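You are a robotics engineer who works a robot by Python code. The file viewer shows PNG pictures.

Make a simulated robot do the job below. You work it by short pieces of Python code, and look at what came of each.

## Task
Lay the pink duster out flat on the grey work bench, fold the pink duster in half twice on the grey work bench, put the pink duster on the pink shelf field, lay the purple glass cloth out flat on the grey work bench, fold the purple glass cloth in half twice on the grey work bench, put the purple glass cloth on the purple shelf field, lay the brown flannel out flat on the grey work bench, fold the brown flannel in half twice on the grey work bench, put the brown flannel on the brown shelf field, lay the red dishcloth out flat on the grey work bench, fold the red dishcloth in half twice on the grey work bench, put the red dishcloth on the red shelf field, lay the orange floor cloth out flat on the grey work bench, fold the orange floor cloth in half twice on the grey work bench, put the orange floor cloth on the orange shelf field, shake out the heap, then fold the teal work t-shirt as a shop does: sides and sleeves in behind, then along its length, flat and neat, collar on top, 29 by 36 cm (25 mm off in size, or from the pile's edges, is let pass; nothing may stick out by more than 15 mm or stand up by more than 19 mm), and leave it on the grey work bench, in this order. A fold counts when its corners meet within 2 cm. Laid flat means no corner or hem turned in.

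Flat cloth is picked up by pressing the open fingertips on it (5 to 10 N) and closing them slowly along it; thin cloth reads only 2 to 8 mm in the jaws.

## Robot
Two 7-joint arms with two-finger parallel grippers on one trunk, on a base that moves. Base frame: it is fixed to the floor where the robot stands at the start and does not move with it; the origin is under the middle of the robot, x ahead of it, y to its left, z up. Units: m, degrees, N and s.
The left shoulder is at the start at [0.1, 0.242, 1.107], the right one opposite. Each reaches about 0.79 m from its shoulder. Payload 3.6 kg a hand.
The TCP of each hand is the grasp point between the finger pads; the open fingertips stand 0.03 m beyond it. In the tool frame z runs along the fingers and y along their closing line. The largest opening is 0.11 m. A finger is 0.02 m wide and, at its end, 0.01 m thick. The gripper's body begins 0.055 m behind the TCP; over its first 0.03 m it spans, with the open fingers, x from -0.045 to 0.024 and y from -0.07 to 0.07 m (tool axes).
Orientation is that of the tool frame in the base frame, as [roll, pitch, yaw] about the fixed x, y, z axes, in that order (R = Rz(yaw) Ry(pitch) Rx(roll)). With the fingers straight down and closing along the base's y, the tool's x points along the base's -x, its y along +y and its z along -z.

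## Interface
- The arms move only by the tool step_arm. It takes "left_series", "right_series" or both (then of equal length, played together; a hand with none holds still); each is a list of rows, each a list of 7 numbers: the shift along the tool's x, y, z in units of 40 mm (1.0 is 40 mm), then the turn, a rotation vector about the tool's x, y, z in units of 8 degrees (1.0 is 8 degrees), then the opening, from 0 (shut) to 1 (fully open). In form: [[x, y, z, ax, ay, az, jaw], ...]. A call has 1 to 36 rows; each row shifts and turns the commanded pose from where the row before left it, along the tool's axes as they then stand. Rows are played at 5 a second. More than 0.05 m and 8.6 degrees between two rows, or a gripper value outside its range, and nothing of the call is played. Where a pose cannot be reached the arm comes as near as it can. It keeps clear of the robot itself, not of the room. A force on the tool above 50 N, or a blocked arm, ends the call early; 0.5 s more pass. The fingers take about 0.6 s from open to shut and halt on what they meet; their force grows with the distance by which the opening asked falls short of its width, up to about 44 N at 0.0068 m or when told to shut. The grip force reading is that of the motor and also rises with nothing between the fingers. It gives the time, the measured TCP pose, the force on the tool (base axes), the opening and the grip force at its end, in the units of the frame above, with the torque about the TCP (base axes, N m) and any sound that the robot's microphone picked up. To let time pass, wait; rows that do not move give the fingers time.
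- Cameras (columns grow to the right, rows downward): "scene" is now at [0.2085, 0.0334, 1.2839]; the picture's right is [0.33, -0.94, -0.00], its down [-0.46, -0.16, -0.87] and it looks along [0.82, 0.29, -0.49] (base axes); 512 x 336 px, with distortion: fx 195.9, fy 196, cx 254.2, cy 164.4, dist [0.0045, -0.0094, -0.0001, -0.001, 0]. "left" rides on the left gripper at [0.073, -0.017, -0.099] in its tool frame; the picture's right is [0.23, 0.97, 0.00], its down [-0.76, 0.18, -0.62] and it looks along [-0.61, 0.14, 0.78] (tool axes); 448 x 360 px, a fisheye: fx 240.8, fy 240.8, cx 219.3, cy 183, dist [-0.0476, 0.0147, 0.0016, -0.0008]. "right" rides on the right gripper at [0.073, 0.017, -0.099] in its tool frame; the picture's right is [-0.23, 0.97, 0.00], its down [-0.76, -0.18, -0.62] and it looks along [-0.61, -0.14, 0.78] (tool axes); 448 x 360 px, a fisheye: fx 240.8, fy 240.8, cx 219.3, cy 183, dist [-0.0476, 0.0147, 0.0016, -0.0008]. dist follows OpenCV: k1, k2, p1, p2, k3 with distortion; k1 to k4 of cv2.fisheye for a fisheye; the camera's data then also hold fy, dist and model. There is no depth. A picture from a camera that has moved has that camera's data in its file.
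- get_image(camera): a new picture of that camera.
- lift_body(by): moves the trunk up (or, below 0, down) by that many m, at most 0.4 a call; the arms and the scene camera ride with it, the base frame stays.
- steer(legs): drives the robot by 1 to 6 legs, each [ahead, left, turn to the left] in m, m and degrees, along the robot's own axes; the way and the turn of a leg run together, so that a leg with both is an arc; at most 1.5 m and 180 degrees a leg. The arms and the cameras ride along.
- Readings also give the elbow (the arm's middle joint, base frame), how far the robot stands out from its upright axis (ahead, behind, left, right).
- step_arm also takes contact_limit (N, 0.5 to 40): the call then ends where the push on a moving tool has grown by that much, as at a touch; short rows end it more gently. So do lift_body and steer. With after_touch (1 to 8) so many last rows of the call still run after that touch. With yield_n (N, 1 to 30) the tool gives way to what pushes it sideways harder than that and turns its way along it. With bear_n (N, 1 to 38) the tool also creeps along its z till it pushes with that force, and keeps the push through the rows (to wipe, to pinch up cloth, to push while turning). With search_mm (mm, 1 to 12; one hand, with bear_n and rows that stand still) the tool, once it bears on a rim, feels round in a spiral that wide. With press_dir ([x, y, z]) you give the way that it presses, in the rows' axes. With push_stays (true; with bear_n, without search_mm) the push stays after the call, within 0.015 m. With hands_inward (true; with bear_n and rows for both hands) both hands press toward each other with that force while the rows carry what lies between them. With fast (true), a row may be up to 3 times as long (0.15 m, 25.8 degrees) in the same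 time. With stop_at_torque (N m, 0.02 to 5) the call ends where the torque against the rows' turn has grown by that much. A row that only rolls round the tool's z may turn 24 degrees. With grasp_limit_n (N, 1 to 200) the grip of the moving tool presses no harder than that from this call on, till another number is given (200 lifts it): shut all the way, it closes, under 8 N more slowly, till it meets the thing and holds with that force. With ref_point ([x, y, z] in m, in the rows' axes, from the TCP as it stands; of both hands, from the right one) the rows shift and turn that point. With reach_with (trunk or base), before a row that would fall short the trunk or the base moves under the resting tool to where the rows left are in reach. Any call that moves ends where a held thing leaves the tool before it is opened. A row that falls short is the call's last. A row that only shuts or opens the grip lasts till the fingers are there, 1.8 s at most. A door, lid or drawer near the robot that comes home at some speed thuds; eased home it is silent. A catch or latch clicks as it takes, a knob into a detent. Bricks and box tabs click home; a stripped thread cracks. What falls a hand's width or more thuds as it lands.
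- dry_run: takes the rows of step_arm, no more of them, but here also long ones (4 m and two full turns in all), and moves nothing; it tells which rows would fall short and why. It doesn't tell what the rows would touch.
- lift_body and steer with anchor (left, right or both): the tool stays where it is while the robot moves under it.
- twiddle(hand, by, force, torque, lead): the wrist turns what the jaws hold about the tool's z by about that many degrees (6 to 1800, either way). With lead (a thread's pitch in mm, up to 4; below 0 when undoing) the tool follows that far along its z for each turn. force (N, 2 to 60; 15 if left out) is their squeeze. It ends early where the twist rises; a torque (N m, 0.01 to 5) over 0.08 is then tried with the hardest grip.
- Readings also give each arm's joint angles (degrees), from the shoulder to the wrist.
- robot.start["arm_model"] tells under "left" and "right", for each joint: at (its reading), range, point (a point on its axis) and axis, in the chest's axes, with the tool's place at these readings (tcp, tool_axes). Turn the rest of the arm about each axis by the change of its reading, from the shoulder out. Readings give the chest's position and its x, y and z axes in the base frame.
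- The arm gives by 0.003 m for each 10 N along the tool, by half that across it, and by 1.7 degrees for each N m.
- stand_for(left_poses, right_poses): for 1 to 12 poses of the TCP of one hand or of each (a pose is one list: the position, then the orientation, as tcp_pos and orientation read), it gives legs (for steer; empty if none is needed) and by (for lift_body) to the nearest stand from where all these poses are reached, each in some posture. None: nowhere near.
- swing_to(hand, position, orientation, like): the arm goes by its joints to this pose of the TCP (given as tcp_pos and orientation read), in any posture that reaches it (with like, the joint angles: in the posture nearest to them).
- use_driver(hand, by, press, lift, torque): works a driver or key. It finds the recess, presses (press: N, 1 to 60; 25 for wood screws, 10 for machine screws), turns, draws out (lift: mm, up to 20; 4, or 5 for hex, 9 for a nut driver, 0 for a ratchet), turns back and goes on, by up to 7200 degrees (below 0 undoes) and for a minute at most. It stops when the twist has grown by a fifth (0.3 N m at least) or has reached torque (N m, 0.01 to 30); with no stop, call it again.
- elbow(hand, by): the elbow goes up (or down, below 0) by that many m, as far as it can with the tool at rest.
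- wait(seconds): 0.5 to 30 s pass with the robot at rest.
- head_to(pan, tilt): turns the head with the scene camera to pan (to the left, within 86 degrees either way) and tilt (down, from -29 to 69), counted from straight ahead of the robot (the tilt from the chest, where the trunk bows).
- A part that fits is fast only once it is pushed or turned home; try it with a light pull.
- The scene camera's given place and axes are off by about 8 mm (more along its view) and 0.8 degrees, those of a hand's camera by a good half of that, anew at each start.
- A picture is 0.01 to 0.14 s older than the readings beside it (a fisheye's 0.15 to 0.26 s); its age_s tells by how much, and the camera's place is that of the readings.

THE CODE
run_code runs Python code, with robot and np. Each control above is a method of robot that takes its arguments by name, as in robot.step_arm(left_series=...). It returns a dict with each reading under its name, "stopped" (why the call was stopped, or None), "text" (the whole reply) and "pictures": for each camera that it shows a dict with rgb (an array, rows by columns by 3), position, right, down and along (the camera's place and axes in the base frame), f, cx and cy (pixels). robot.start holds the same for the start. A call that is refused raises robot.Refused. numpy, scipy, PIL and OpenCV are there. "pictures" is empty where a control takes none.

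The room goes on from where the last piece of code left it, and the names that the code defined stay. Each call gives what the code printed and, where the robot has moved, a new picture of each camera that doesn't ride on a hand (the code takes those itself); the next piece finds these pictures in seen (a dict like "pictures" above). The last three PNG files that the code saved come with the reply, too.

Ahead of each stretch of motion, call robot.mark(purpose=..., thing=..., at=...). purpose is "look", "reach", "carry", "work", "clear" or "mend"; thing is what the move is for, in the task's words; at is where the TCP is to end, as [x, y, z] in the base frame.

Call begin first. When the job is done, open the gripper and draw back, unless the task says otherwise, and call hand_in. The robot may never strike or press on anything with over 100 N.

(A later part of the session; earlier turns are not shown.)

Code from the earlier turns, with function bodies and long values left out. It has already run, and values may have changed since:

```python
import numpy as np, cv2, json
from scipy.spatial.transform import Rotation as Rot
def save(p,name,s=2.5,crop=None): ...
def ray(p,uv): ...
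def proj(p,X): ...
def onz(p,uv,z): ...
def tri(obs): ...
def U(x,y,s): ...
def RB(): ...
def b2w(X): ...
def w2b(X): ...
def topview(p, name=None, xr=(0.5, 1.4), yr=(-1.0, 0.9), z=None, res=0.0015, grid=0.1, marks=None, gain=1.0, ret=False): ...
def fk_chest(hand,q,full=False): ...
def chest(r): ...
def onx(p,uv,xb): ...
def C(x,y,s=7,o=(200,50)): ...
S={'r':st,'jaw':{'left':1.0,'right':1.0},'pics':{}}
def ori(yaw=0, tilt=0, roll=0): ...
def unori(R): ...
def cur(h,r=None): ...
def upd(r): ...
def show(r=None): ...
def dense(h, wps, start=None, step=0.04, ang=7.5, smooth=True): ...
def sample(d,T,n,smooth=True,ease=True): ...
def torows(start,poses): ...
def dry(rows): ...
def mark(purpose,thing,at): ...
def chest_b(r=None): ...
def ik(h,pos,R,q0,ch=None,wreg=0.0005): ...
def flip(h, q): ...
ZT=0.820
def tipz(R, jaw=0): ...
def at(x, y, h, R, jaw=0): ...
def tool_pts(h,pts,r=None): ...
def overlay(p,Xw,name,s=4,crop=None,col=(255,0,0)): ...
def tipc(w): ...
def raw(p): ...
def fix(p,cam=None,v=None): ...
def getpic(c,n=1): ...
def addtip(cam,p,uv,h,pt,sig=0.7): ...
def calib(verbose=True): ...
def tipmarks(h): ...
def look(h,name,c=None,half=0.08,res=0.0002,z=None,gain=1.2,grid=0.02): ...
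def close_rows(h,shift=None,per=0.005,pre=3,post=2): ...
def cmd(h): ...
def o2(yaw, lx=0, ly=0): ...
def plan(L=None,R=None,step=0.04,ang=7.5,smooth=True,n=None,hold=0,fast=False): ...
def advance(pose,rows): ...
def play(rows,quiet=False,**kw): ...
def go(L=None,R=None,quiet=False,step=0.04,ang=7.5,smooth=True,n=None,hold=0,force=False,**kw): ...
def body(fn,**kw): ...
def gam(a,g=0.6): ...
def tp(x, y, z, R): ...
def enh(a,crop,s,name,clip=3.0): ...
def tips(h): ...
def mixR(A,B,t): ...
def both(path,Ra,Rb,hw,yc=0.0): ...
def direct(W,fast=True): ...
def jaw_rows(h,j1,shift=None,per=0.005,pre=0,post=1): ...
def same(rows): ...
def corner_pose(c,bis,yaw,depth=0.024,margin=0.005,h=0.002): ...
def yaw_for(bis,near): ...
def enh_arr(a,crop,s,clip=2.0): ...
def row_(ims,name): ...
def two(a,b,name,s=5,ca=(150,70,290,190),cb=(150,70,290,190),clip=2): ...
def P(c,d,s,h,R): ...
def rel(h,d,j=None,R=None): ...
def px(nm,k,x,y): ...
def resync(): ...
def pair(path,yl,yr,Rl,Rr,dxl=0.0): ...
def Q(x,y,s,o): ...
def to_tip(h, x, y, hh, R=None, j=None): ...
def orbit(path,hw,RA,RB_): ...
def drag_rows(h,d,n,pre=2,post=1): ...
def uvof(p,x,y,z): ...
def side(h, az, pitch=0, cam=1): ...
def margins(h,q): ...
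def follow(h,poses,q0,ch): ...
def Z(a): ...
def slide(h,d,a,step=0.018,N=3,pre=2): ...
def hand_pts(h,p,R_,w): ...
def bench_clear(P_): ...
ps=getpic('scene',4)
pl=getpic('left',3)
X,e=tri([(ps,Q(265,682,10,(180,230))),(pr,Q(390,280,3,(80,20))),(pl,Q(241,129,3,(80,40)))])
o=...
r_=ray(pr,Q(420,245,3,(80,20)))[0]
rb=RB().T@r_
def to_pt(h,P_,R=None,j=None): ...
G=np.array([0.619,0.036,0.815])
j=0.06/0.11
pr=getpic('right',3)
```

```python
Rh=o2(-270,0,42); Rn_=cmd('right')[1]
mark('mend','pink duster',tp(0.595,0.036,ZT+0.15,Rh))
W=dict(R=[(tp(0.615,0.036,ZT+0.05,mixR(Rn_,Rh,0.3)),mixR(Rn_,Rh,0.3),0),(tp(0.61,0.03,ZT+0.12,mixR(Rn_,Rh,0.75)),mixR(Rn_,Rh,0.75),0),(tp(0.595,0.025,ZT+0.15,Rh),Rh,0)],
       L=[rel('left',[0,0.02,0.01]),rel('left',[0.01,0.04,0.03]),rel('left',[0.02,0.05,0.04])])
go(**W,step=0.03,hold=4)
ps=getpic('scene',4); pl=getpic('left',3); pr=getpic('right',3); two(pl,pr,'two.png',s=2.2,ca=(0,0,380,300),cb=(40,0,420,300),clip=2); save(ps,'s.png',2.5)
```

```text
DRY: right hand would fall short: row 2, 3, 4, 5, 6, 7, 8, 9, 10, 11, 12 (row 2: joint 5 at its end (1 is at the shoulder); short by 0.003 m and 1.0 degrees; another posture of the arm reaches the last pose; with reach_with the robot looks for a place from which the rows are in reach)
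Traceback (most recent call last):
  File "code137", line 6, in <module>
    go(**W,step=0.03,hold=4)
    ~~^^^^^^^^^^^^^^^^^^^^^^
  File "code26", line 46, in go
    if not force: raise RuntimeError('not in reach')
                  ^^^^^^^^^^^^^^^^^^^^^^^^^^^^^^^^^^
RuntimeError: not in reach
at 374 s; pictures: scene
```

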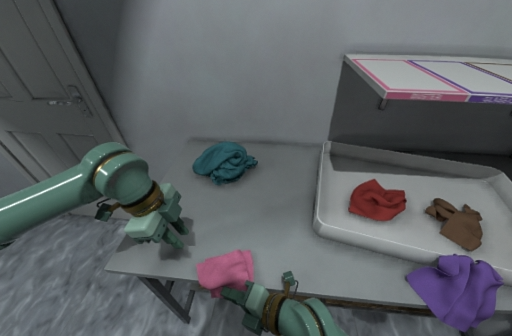

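```python
def liftW(Rh,xe=0.595):
    return dict(R=[(tp(0.615,0.036,ZT+0.05,mixR(Rn_,Rh,0.3)),mixR(Rn_,Rh,0.3),0),(tp(0.61,0.03,ZT+0.12,mixR(Rn_,Rh,0.75)),mixR(Rn_,Rh,0.75),0),(tp(xe,0.025,ZT+0.15,Rh),Rh,0)])
def LX(a): return Rot.from_rotvec(np.radians([0,-a,0])).as_matrix()
for lx in(-10,-20,-30):
    for ly in(42,52):
        for yw in(0,12):
            Rh=Z(yw)@LX(lx)@o2(-270,0,ly); print(lx,ly,yw,dry(plan(**liftW(Rh)))[:120])
print(w2b(S['r']['right_elbow']))
```

```text
-10 42 0 right hand would fall short: row 3, 4, 5, 6, 7, 8, 9, 10, 11, 12, 13 (row 3: joint 5 at its end (1 is at the shoulder); 
-10 42 12 right hand would fall short: row 3, 4, 5, 6, 7, 8, 9, 10, 11, 12, 13 (row 3: joint 5 at its end (1 is at the shoulder); 
-10 52 0 right hand would fall short: row 3, 4, 5, 6, 7, 8, 9 (row 3: joint 5 at its end (1 is at the shoulder); short by 0.005 m
-10 52 12 every row is in reach
-20 42 0 right hand would fall short: row 3, 4, 5, 6, 7, 8, 9, 10, 11, 12, 13, 14 (row 3: joint 5 at its end (1 is at the shoulde
-20 42 12 right hand would fall short: row 3, 4, 5, 6, 7, 8, 9, 10, 11, 12 (row 3: joint 5 at its end (1 is at the shoulder); shor
-20 52 0 right hand would fall short: row 4, 5 (row 4: joint 5 at its end (1 is at the shoulder); short by 0.016 m and 7.0 degree
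-20 52 12 every row is in reach
-30 42 0 right hand would fall short: row 3, 4, 5, 6, 7, 8, 9, 10, 11, 12, 13, 14 (row 3: joint 5 at its end (1 is at the shoulde
-30 42 12 right hand would fall short: row 3, 4, 5, 6, 7, 8, 9, 10 (row 3: joint 5 at its end (1 is at the shoulder); short by 0.0
-30 52 0 every row is in reach
-30 52 12 every row is in reach
[ 0.38448276 -0.39313968  0.9058    ]
at 374 s; pictures: scene
```

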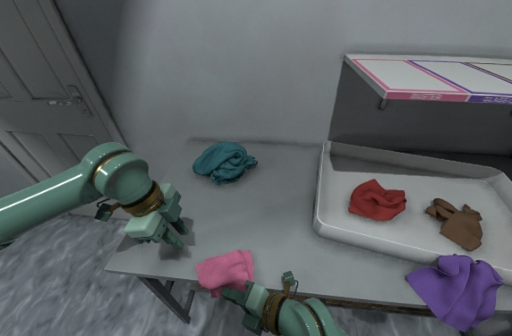

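```python
r=body('elbow',hand='right',by=0.16); show(); print(w2b(S['r']['right_elbow']))
Rn_=cmd('right')[1]
Rh=LX(-10)@o2(-270,0,42)
W=liftW(Rh); W['L']=[rel('left',[0,0.02,0.01]),rel('left',[0.01,0.04,0.03]),rel('left',[0.02,0.05,0.04])]
go(**W,step=0.03,hold=4)
ps=getpic('scene',4); pl=getpic('left',3); pr=getpic('right',3); two(pl,pr,'two.png',s=2.2,ca=(0,0,380,300),cb=(40,0,420,300),clip=2); save(ps,'s.png',2.5)
```

```text
t 375.2 stopped: None
  left [0.6796 0.137  0.9766] [-90.3  15.3   0. ] F [-0.7 -0.5  0.1] w 0.0223 g 0.0 q [58, 57, -54, 128, -134, 109, 118]
  right [0.61   0.0099 0.8266] [ 1.599e+02  1.000e-01 -6.500e+01] F [-2.3 -0.9  0.5] w 0.0036 g 14.8 q [18, 25, -66, 112, -163, 32, 76]
  base [ 0.299 -0.063] -0.1 chest [ 0.346 -0.064  1.209] bow 7.4 trunk [-0.323, 0.44]
[ 0.43052021 -0.41603779  0.9205    ]
DRY: right hand would fall short: row 3, 4, 5, 6, 7, 8, 9, 10, 11, 12, 13 (row 3: joint 5 at its end (1 is at the shoulder); short by 0.015 m and 6.0 degrees; another posture of the arm reaches the last pose; with reach_with the robot looks for a place from which the rows are in reach)
Traceback (most recent call last):
  File "code139", line 6, in <module>
    go(**W,step=0.03,hold=4)
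    ~~^^^^^^^^^^^^^^^^^^^^^^
  File "code26", line 46, in go
    if not force: raise RuntimeError('not in reach')
                  ^^^^^^^^^^^^^^^^^^^^^^^^^^^^^^^^^^
RuntimeError: not in reach
at 375 s; pictures: scene
```

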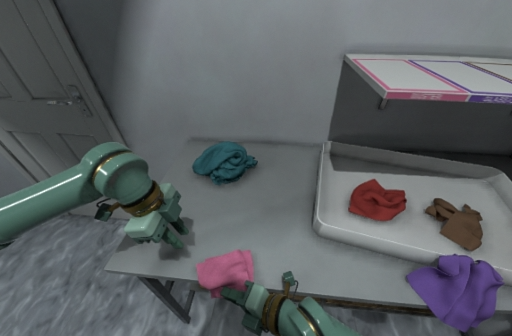

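```python
ok=None
for lx,ly,yw in((-20,52,12),(-20,52,20),(-30,52,12),(-30,52,22),(-30,58,25)):
    Rh=Z(yw)@LX(lx)@o2(-270,0,ly); t=dry(plan(**liftW(Rh),step=0.03)); print(lx,ly,yw,t[:100])
    if 'every row' in t and ok is None: ok=Rh
W=liftW(ok); W['L']=[rel('left',[0,0.02,0.01]),rel('left',[0.01,0.04,0.03]),rel('left',[0.02,0.05,0.04])]
go(**W,step=0.03,hold=4)
ps=getpic('scene',4); pl=getpic('left',3); pr=getpic('right',3); two(pl,pr,'two.png',s=2.2,ca=(0,0,380,300),cb=(40,0,420,300),clip=2); save(ps,'s.png',2.5)
```

```text
-20 52 12 every row is in reach
-20 52 20 every row is in reach
-30 52 12 every row is in reach
-30 52 22 every row is in reach
-30 58 25 every row is in reach
t 378.9 stopped: None
  left [0.6992 0.188  1.015 ] [-90.3  15.3   0. ] F [ 0.4 -0.1  0.2] w 0.0223 g 0.0 q [63, 63, -51, 123, -126, 112, 108]
  right [0.6068 0.0031 0.9869] [78.5 47.8 30.3] F [-0.5 -0.9 -0.6] w 0.0036 g 14.2 q [36, 9, -43, 115, -139, 110, 126]
  base [ 0.299 -0.063] -0.1 chest [ 0.346 -0.064  1.21 ] bow 7.4 trunk [-0.323, 0.44]
at 379 s; pictures: scene, two.png, s.png
```

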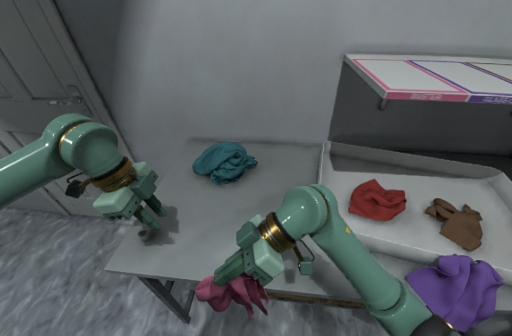

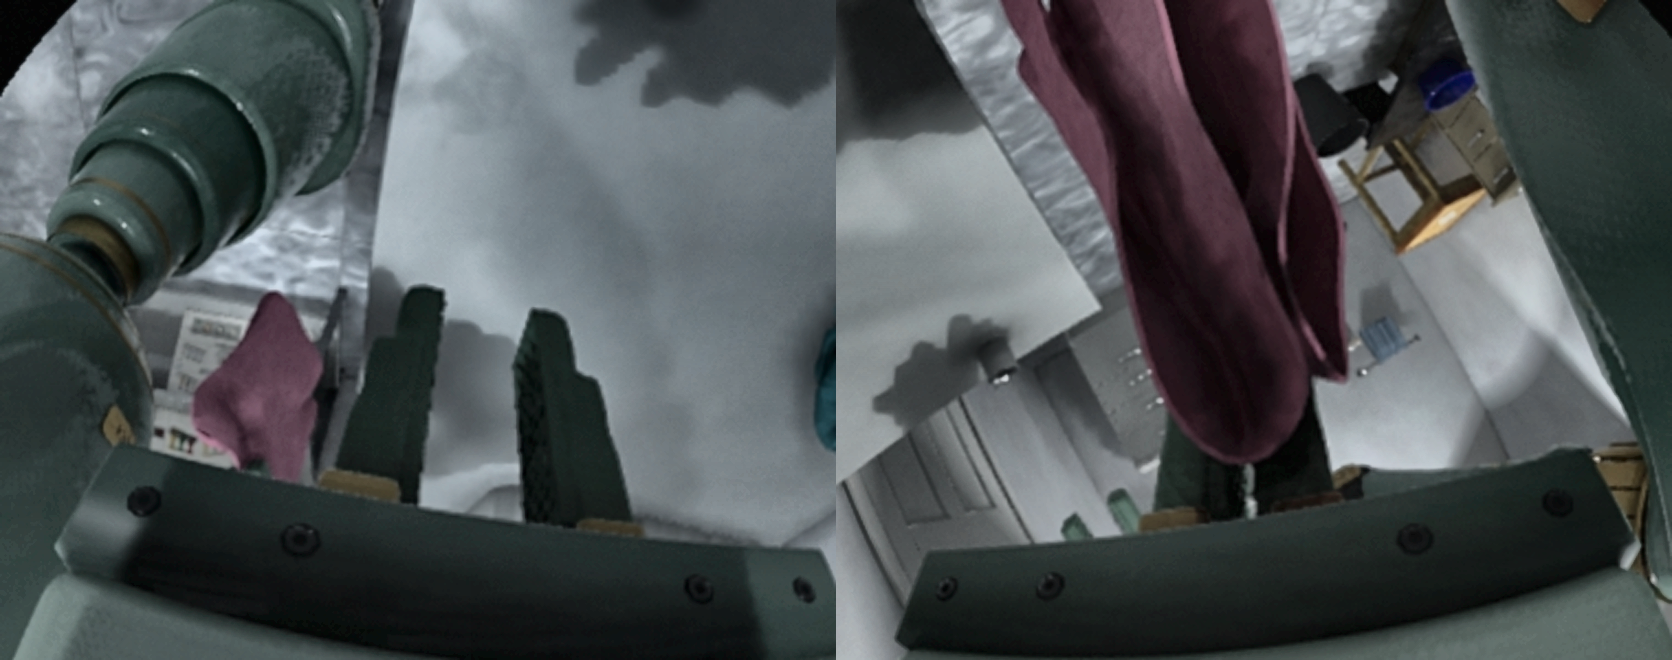

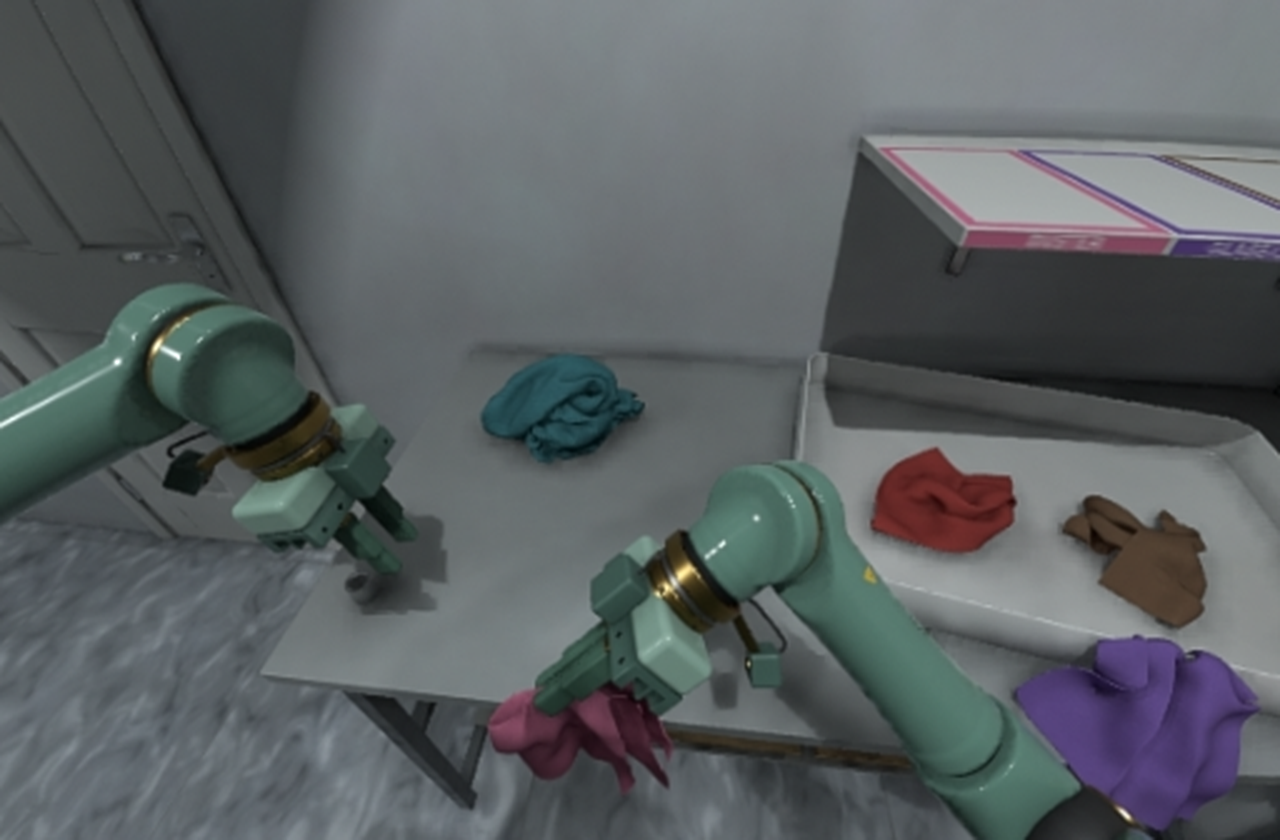

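```python
R1=Z(6)@LX(-20)@o2(-270,0,46); R2=LX(-20)@o2(-270,0,38); R3=LX(-20)@o2(-270,0,34)
Wp=[(tp(0.592,0.025,ZT+0.075,R1),R1,0),(tp(0.612,0.025,ZT+0.045,R2),R2,0),(tp(0.68,0.02,ZT+0.03,R3),R3,0),(tp(0.795,0.01,ZT+0.022,R3),R3,0)]
for w in Wp: print(bench_clear(hand_pts('right',w[0],w[1],0.004)))
print(dry(plan(R=Wp,step=0.02)))
mark('mend','pink duster',Wp[-1][0])
go(R=Wp,step=0.02,hold=1); print(w2b(S['r']['right_elbow']))
ps=getpic('scene',4); pl=getpic('left',3); pr=getpic('right',3); two(pl,pr,'two.png',s=2.2,ca=(0,0,380,300),cb=(40,0,420,300),clip=2); enh(ps['rgb'],(190,190,310,290),8,'s.png',2.0)
```

```text
(0.0724, 28)
(0.0377, 28)
(0.0206, 28)
(0.0126, 28)
every row is in reach
t 382.7 stopped: None
  left [0.699  0.1878 1.015 ] [-90.3  15.3   0. ] F [-0.5 -0.5  0.1] w 0.0223 g 0.0 q [63, 63, -51, 123, -126, 112, 108]
  right [ 0.8044 -0.0069  0.8668] [77.4 31.8 23.5] F [-0.2 -0.1 -0.4] w 0.0036 g 14.2 q [61, 0, -54, 52, -132, 99, 102]
  base [ 0.299 -0.063] -0.1 chest [ 0.346 -0.064  1.21 ] bow 7.4 trunk [-0.323, 0.44]
[ 0.62436461 -0.28161831  1.0327    ]
at 383 s; pictures: scene, two.png, s.png
```

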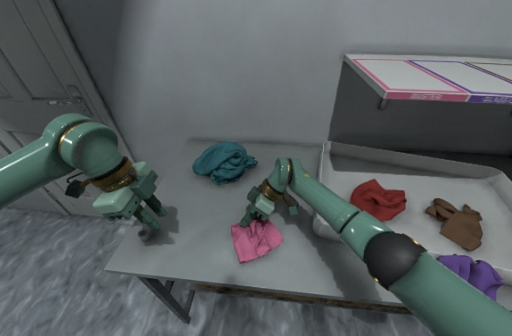

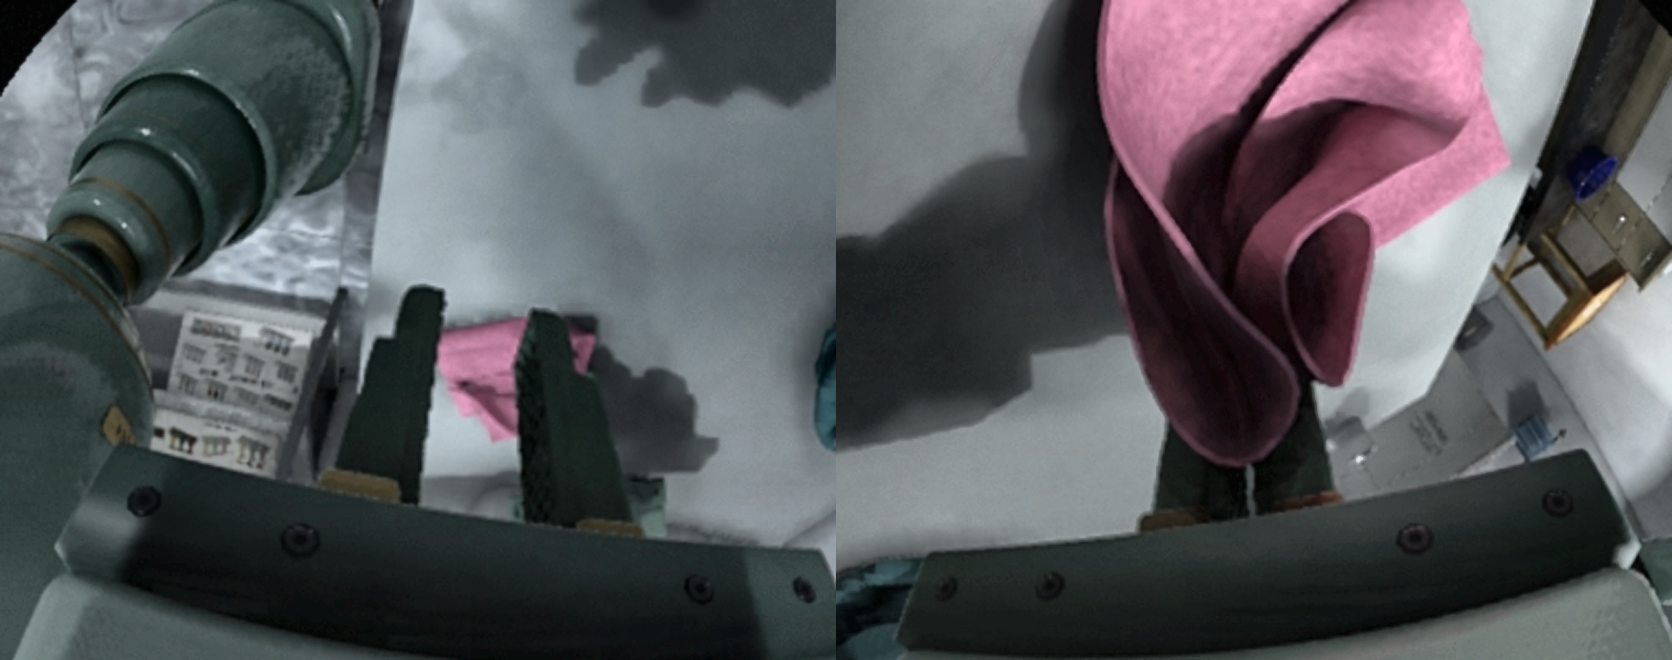

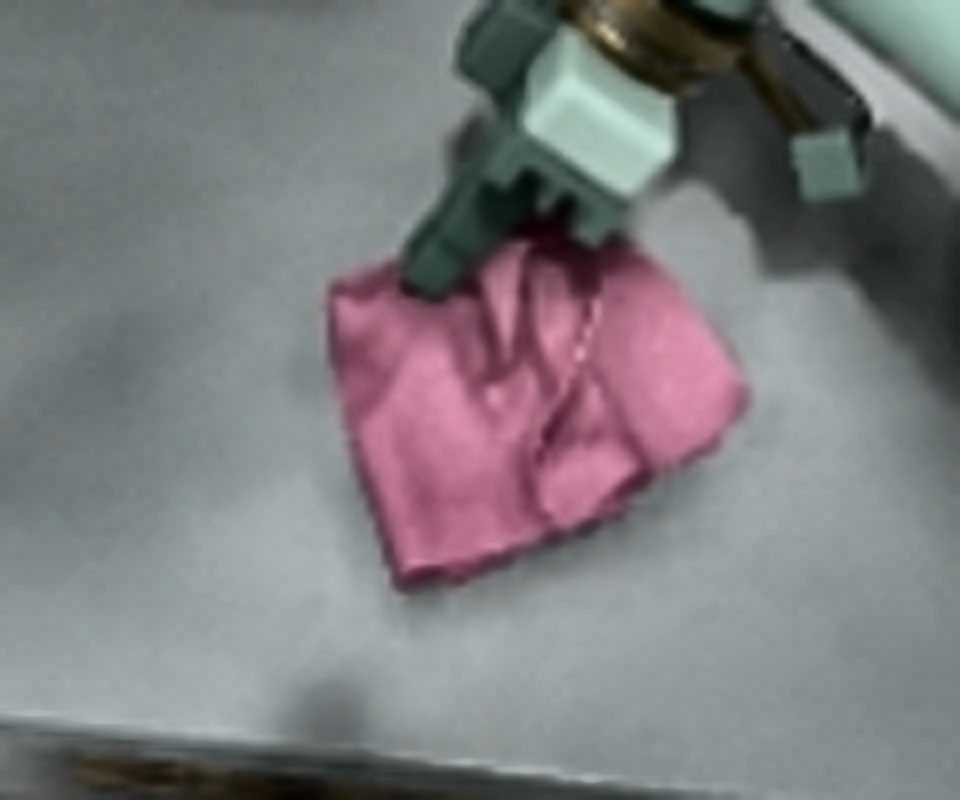

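```python
mark('clear','pink duster',tp(0.83,-0.04,ZT+0.08,R3))
Rr=LX(-10)@o2(-270,0,15)
go(R=[rel('right',[0.003,0,0],0.16),rel('right',[0.012,0.0,0.008],0.18),rel('right',[0.025,-0.01,0.04],0.2),(at(0.79,-0.08,0.07,Rr),Rr,0.2)],step=0.02,hold=2)
ps=getpic('scene',5); pl=getpic('left',3); pr=getpic('right',3); enh(pr['rgb'],(90,30,400,260),3.5,'r.png',2); enh(ps['rgb'],(210,200,300,280),11,'s.png',2.0)
topview(pr,'t.png',xr=(0.66,0.86),yr=(-0.13,0.07),res=0.00025,grid=0.02,z=ZT+0.005)
```

```text
t 384.8 stopped: None
  left [0.6994 0.1882 1.0148] [-90.3  15.3   0. ] F [ 0.  -0.1  0. ] w 0.0223 g 0.1 q [63, 63, -51, 123, -126, 113, 108]
  right [ 0.7947 -0.0874  0.9237] [87.5 15.1 10.1] F [ 0.2  0.2 -0.1] w 0.0216 g 0.0 q [69, 14, -64, 78, -142, 113, 111]
  base [ 0.299 -0.063] -0.1 chest [ 0.346 -0.064  1.209] bow 7.4 trunk [-0.323, 0.44]
at 385 s; pictures: scene, r.png, s.png, t.png
```

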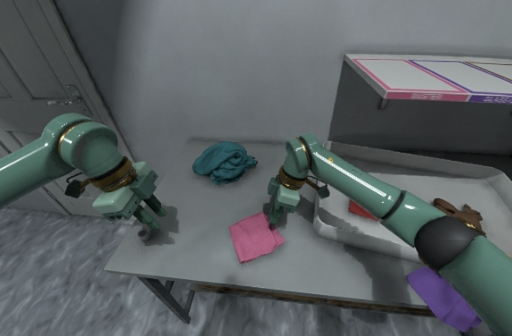

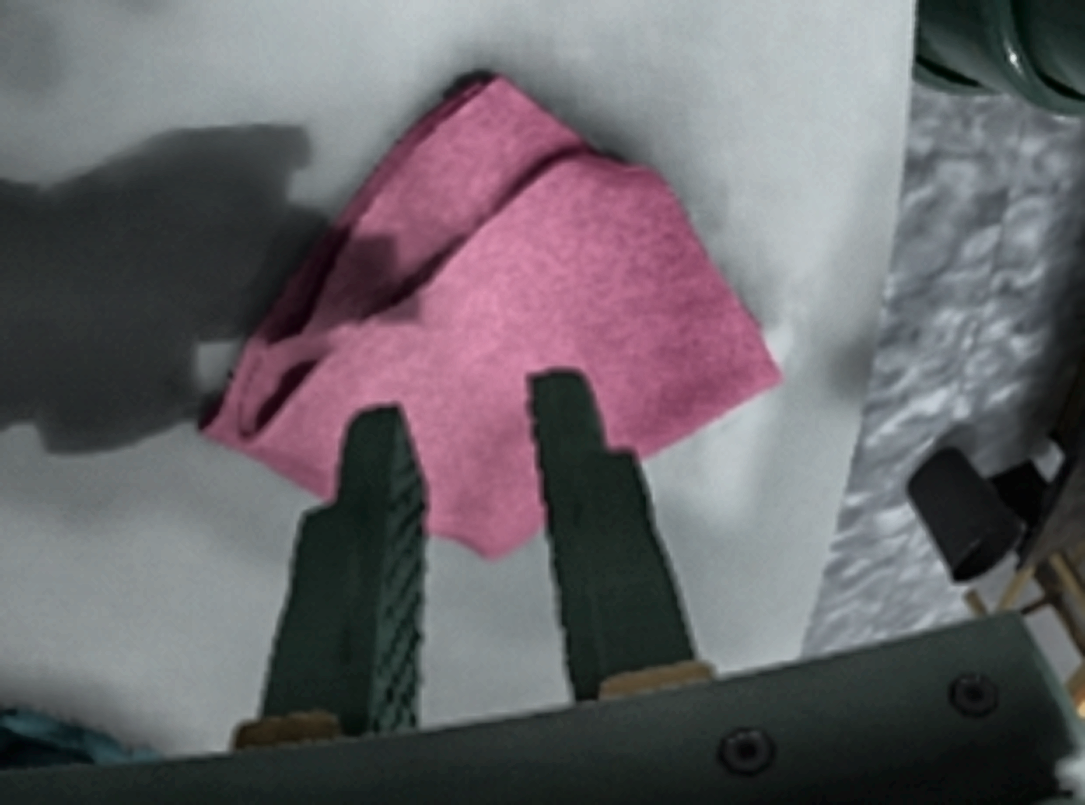

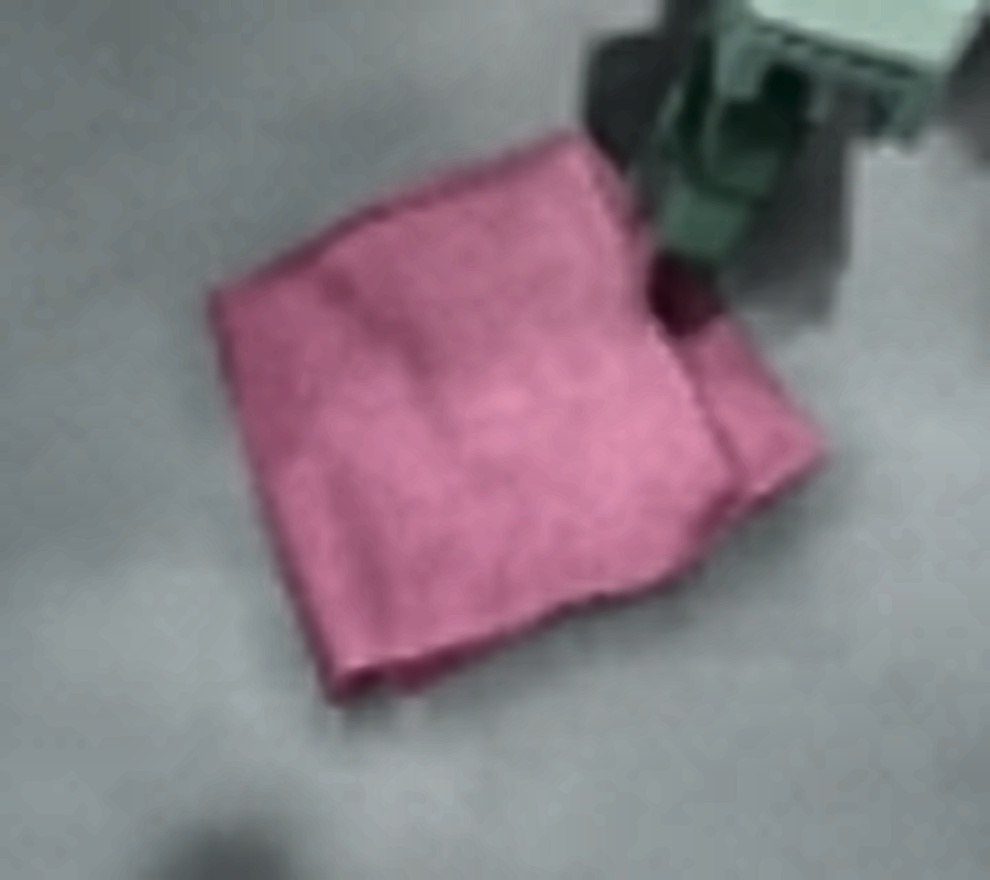

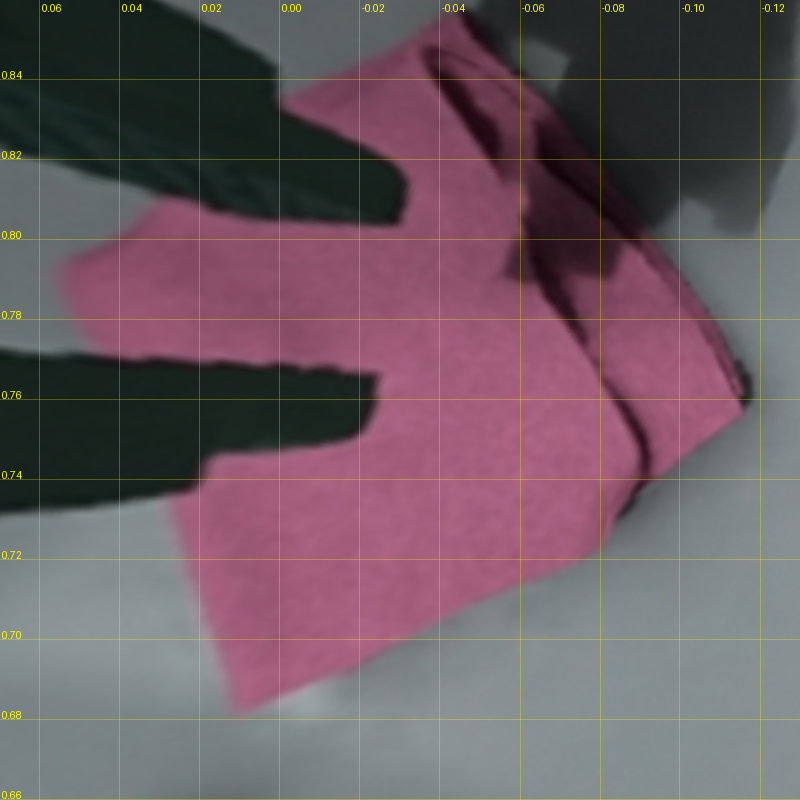

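```python
Rl=ori(292,12)
mark('mend','pink duster',at(0.70,0.015,0.003,Rl))
Rr=o2(-250,0,0)
go(L=[(at(0.695,0.09,0.09,Rl),Rl,0.1),(at(0.69,0.035,0.035,Rl),Rl,0.0)],R=[(at(0.765,-0.10,0.06,Rr),Rr,0.1),(at(0.745,-0.11,0.05,Rr),Rr,0.0)],step=0.03,hold=1)
ps=getpic('scene',5); pl=getpic('left',4); pr=getpic('right',4); two(pl,pr,'two.png',s=3.5,ca=(110,40,360,240),cb=(110,40,360,240),clip=2); enh(ps['rgb'],(210,200,300,280),11,'s.png',2.0)
```

```text
t 387.0 stopped: None
  left [0.6881 0.042  0.8847] [-67.5  11.8  -0.1] F [-0.2 -0.7  0.3] w 0.0 g 34.0 q [52, 36, -66, 120, -159, 109, 149]
  right [ 0.7472 -0.1111  0.9012] [110.    0.2  -0. ] F [-0.2 -0.5  0.1] w 0.0 g 31.4 q [76, 19, -84, 96, -146, 110, 110]
  base [ 0.299 -0.063] -0.1 chest [ 0.344 -0.065  1.21 ] bow 7.3 trunk [-0.323, 0.44]
at 387 s; pictures: scene, two.png, s.png
```

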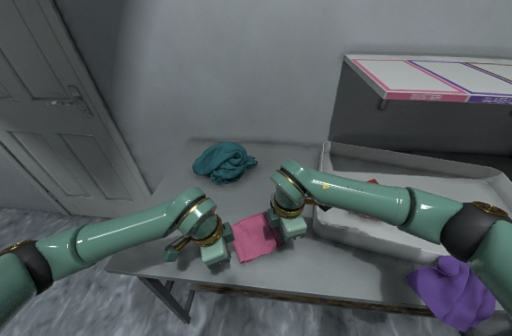

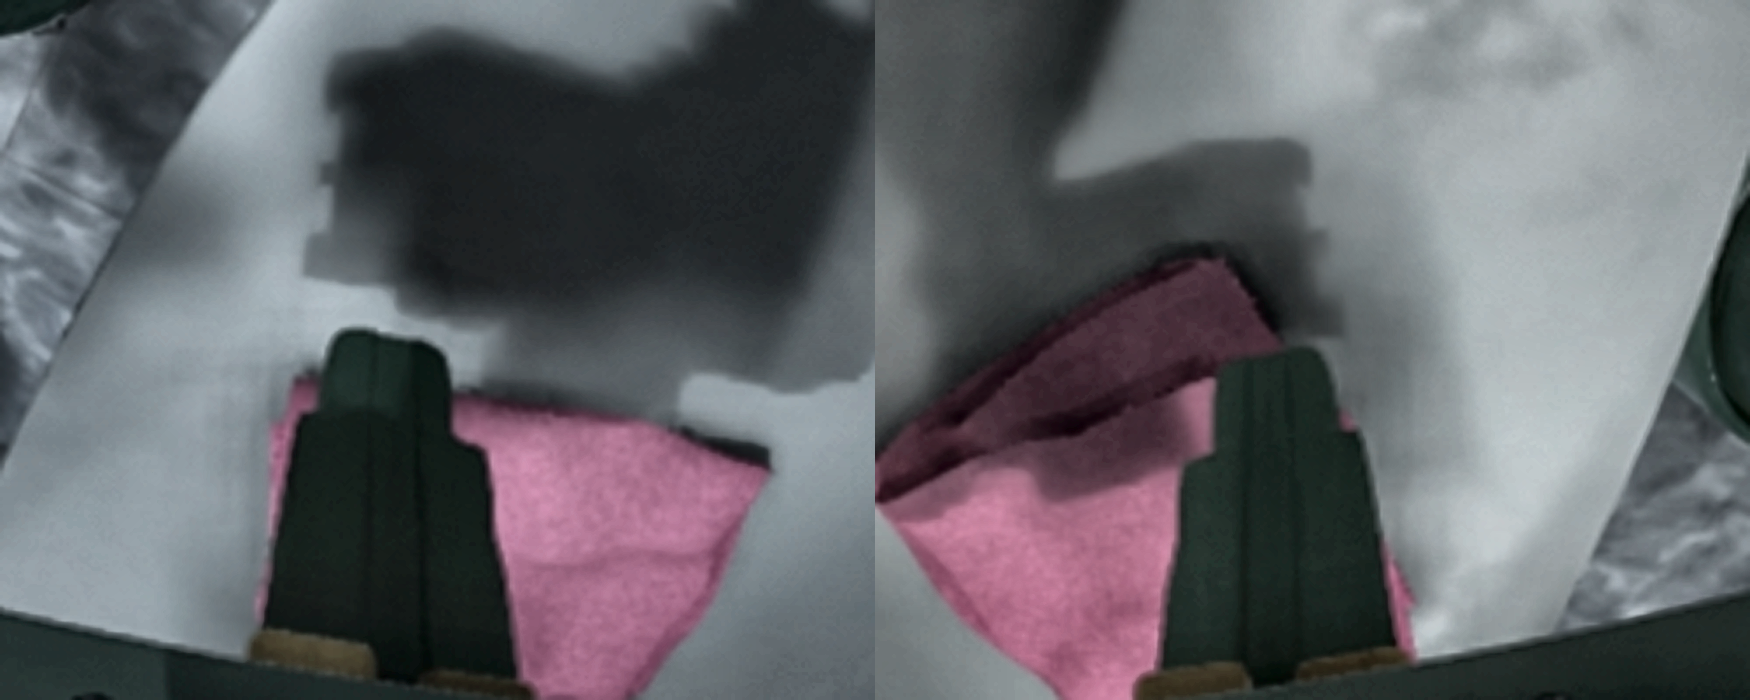

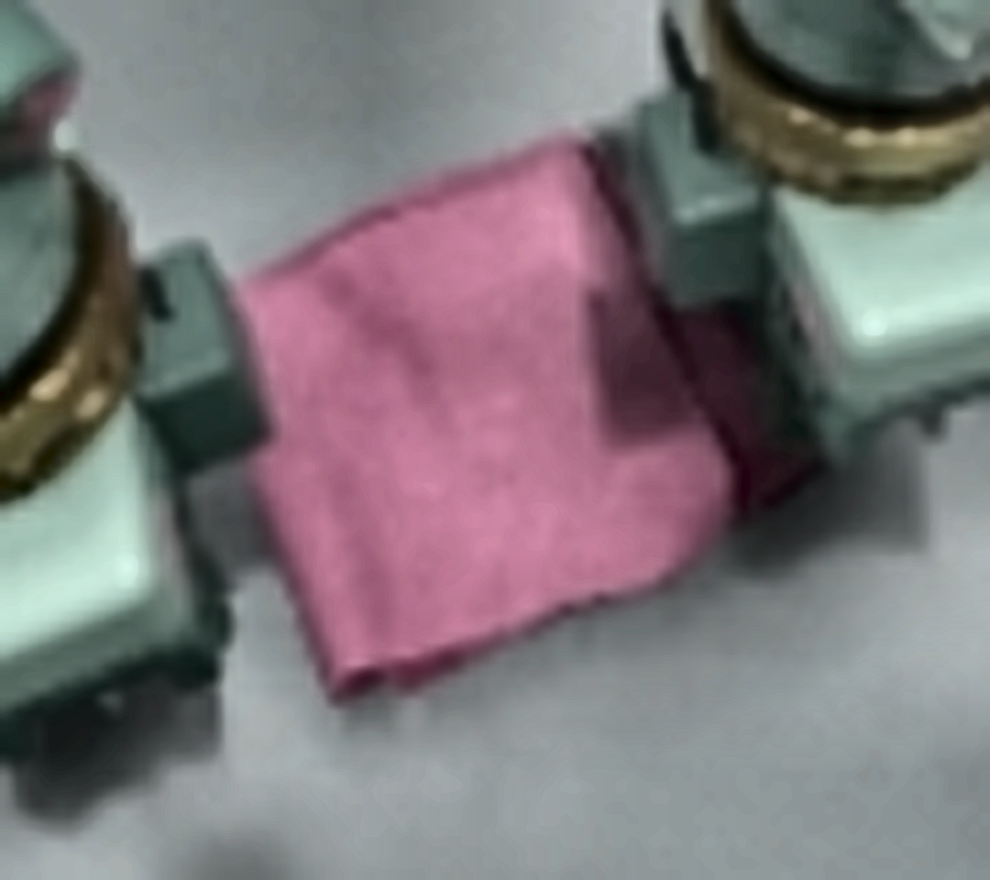

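```python
Rl=ori(295,38)
mark('look','pink duster',at(0.655,-0.005,0.015,Rl))
W=dict(L=[(at(0.655,-0.005,0.016,Rl),Rl,0.0)]); print(bench_clear(hand_pts('left',*W['L'][0][:2],0)))
go(**W,step=0.03,hold=1)
pl=getpic('left',6); enh(pl['rgb'],(170,60,400,240),5,'l.png',2.5)
```

```text
(0.016, 28)
t 388.2 stopped: None
  left [0.6463 0.0137 0.8638] [-64.3  37.9  -0.4] F [-1.1  0.1 -0.4] w 0.0 g 33.7 q [24, 42, -52, 130, -161, 76, 158]
  right [ 0.7471 -0.111   0.9013] [110.    0.3  -0. ] F [-0.4  0.1  0.1] w 0.0 g 31.3 q [76, 19, -84, 96, -146, 110, 110]
  base [ 0.299 -0.063] -0.1 chest [ 0.344 -0.065  1.21 ] bow 7.3 trunk [-0.323, 0.44]
at 388 s; pictures: scene, l.png
```

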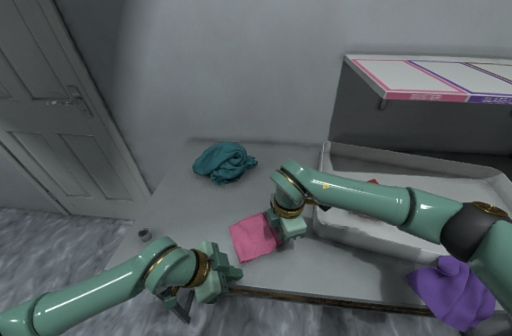

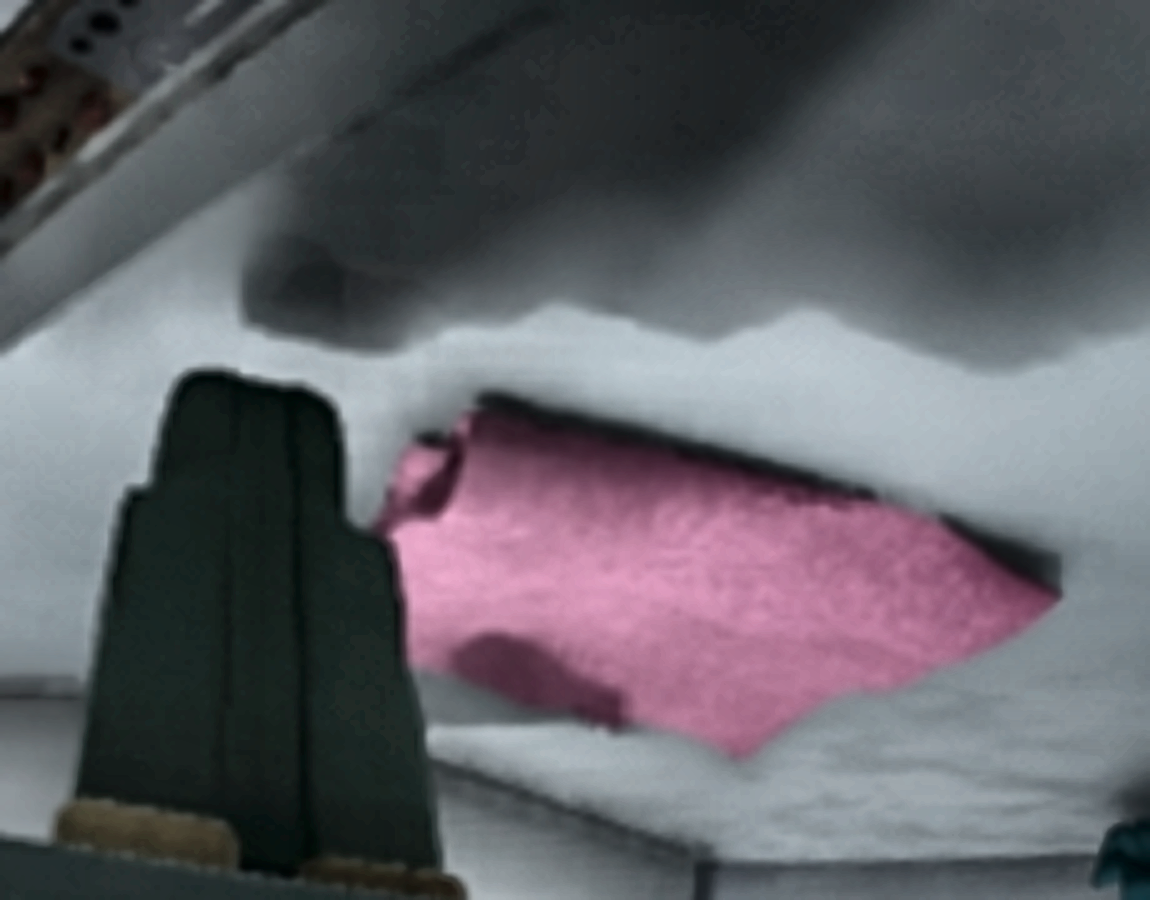

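```python
ps=getpic('scene',6); pr=getpic('right',6)
enh(ps['rgb'],(220,205,295,270),14,'s.png',2.0)
enh(pr['rgb'],(95,95,275,215),7,'r.png',2.5)
oL=(170,60)
for nm,uv in {'T0':(475,402),'E0':(408,447),'centre':(1060,598),'F':(742,758)}.items():
    print(nm,[w2b(onz(pl,Q(*uv,5,oL),ZT+h)[0]).round(4) for h in(0.002,0.006)])
```

```text
T0 [array([0.6884, 0.0015, 0.822 ]), array([0.6826, 0.0076, 0.826 ])]
E0 [array([ 0.6939, -0.0183,  0.822 ]), array([ 0.6879, -0.0112,  0.826 ])]
centre [array([0.811 , 0.0478, 0.822 ]), array([0.7985, 0.0513, 0.826 ])]
F [array([ 0.9424, -0.1096,  0.822 ]), array([ 0.9227, -0.0975,  0.826 ])]
at 388 s; pictures: s.png, r.png
```

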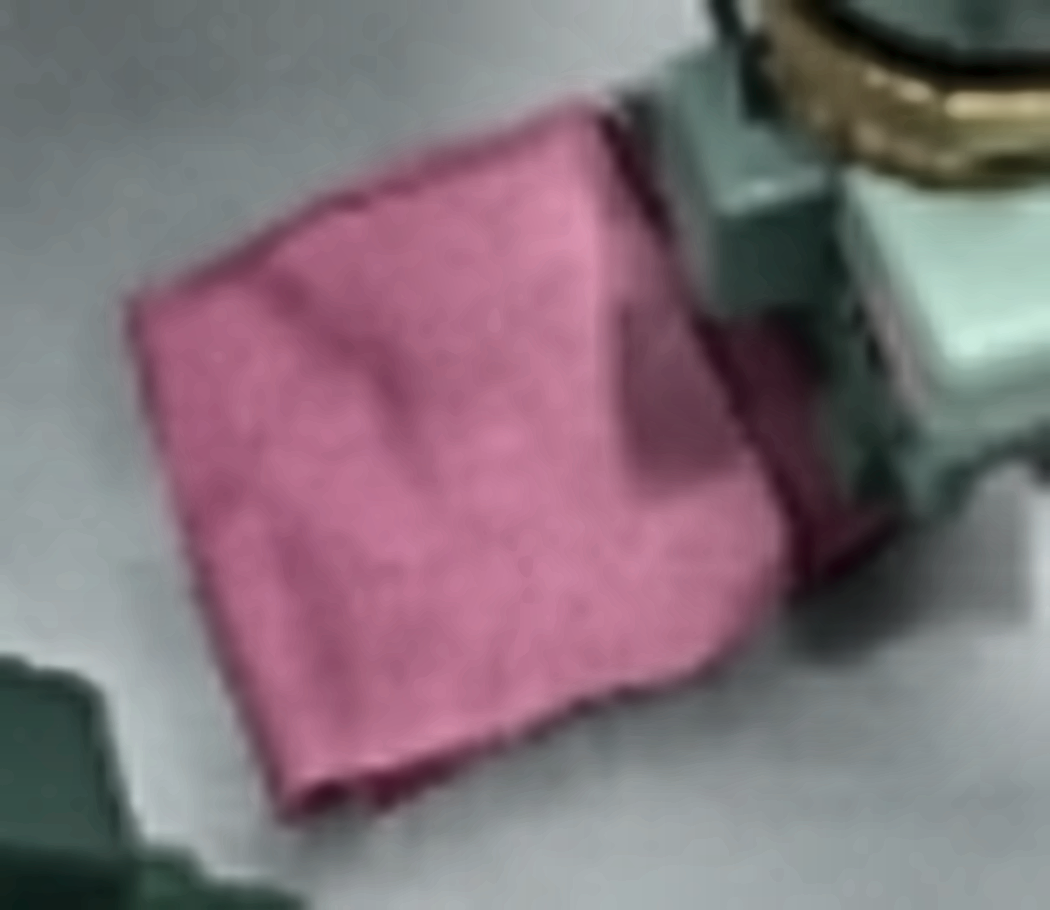

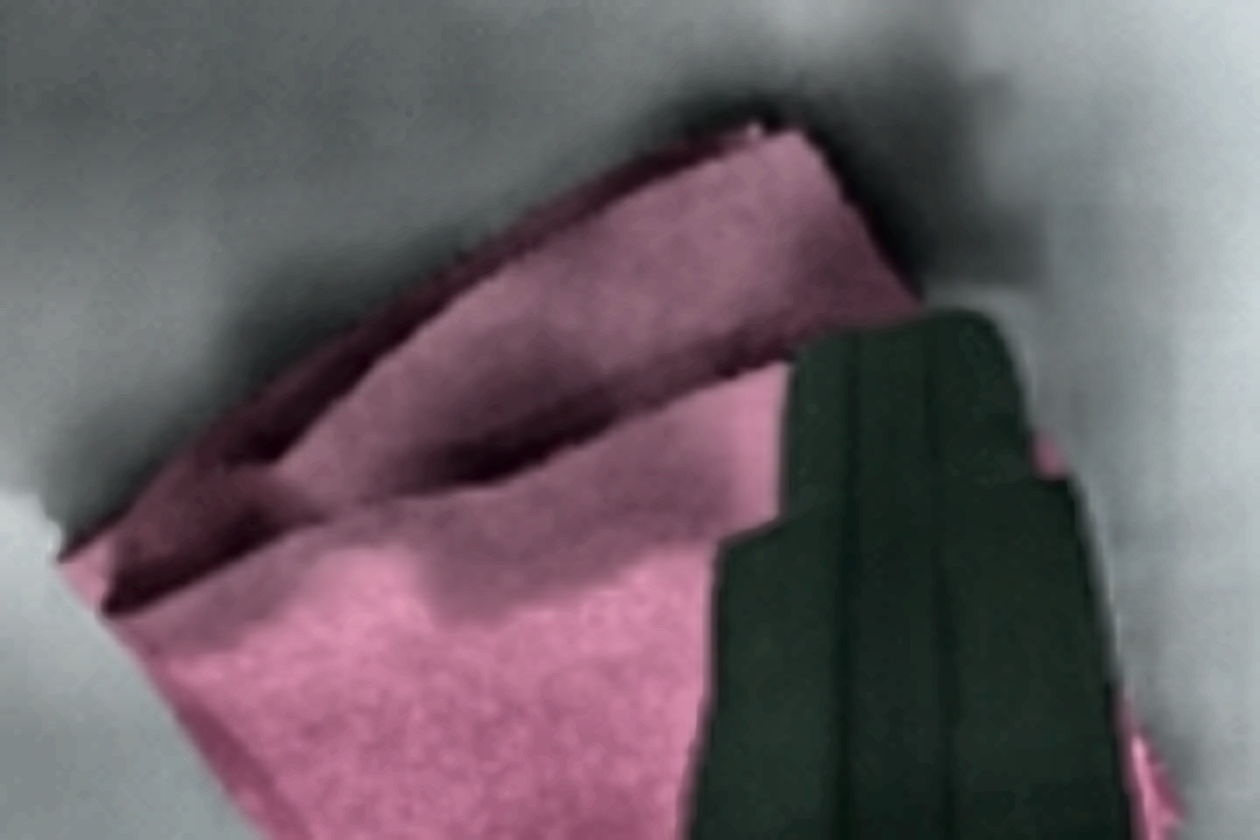

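```python
Rl=o2(288,0,0); j=0.024/0.11
Rr=o2(-262,0,25)
mark('mend','pink duster',at(0.756,-0.0315,0.004,Rl))
go(L=[(at(0.69,0.0,0.05,ori(290,18)),ori(290,18),0.1),(at(0.756,-0.0315,0.03,Rl),Rl,j)],R=[(at(0.71,-0.16,0.07,o2(-256,0,12)),o2(-256,0,12),0.2),(at(0.65,-0.18,0.08,Rr),Rr,0.3)],step=0.035,quiet=True)
go(L=[to_tip('left',0.756,-0.0315,0.003)],step=0.02,quiet=True)
slide('left',(0.6727-0.756,0.041+0.0315),-55)
ps=getpic('scene',4); enh(ps['rgb'],(170,210,310,320),7,'s.png',2.0)
pl=look('left','l.png',c=(0.66,0.05),half=0.10,res=0.00022,z=ZT+0.003,grid=0.01)
```

```text
t 393.8 stopped: None
  left [0.6724 0.0423 0.8549] [-1.27e+02  2.00e-01 -1.00e-01] F [ 0.2 -1.   3.6] w 0.024 g 0.0 q [74, 33, -95, 115, -146, 100, 107]
  right [ 0.6517 -0.1927  0.9332] [98.8 24.6 -4. ] F [ 0.4  0.2 -1. ] w 0.0331 g 0.0 q [53, 51, -61, 130, -135, 92, 124]
  base [ 0.299 -0.063] -0.1 chest [ 0.344 -0.065  1.21 ] bow 7.3 trunk [-0.323, 0.44]
at 394 s; pictures: scene, s.png, l.png
```

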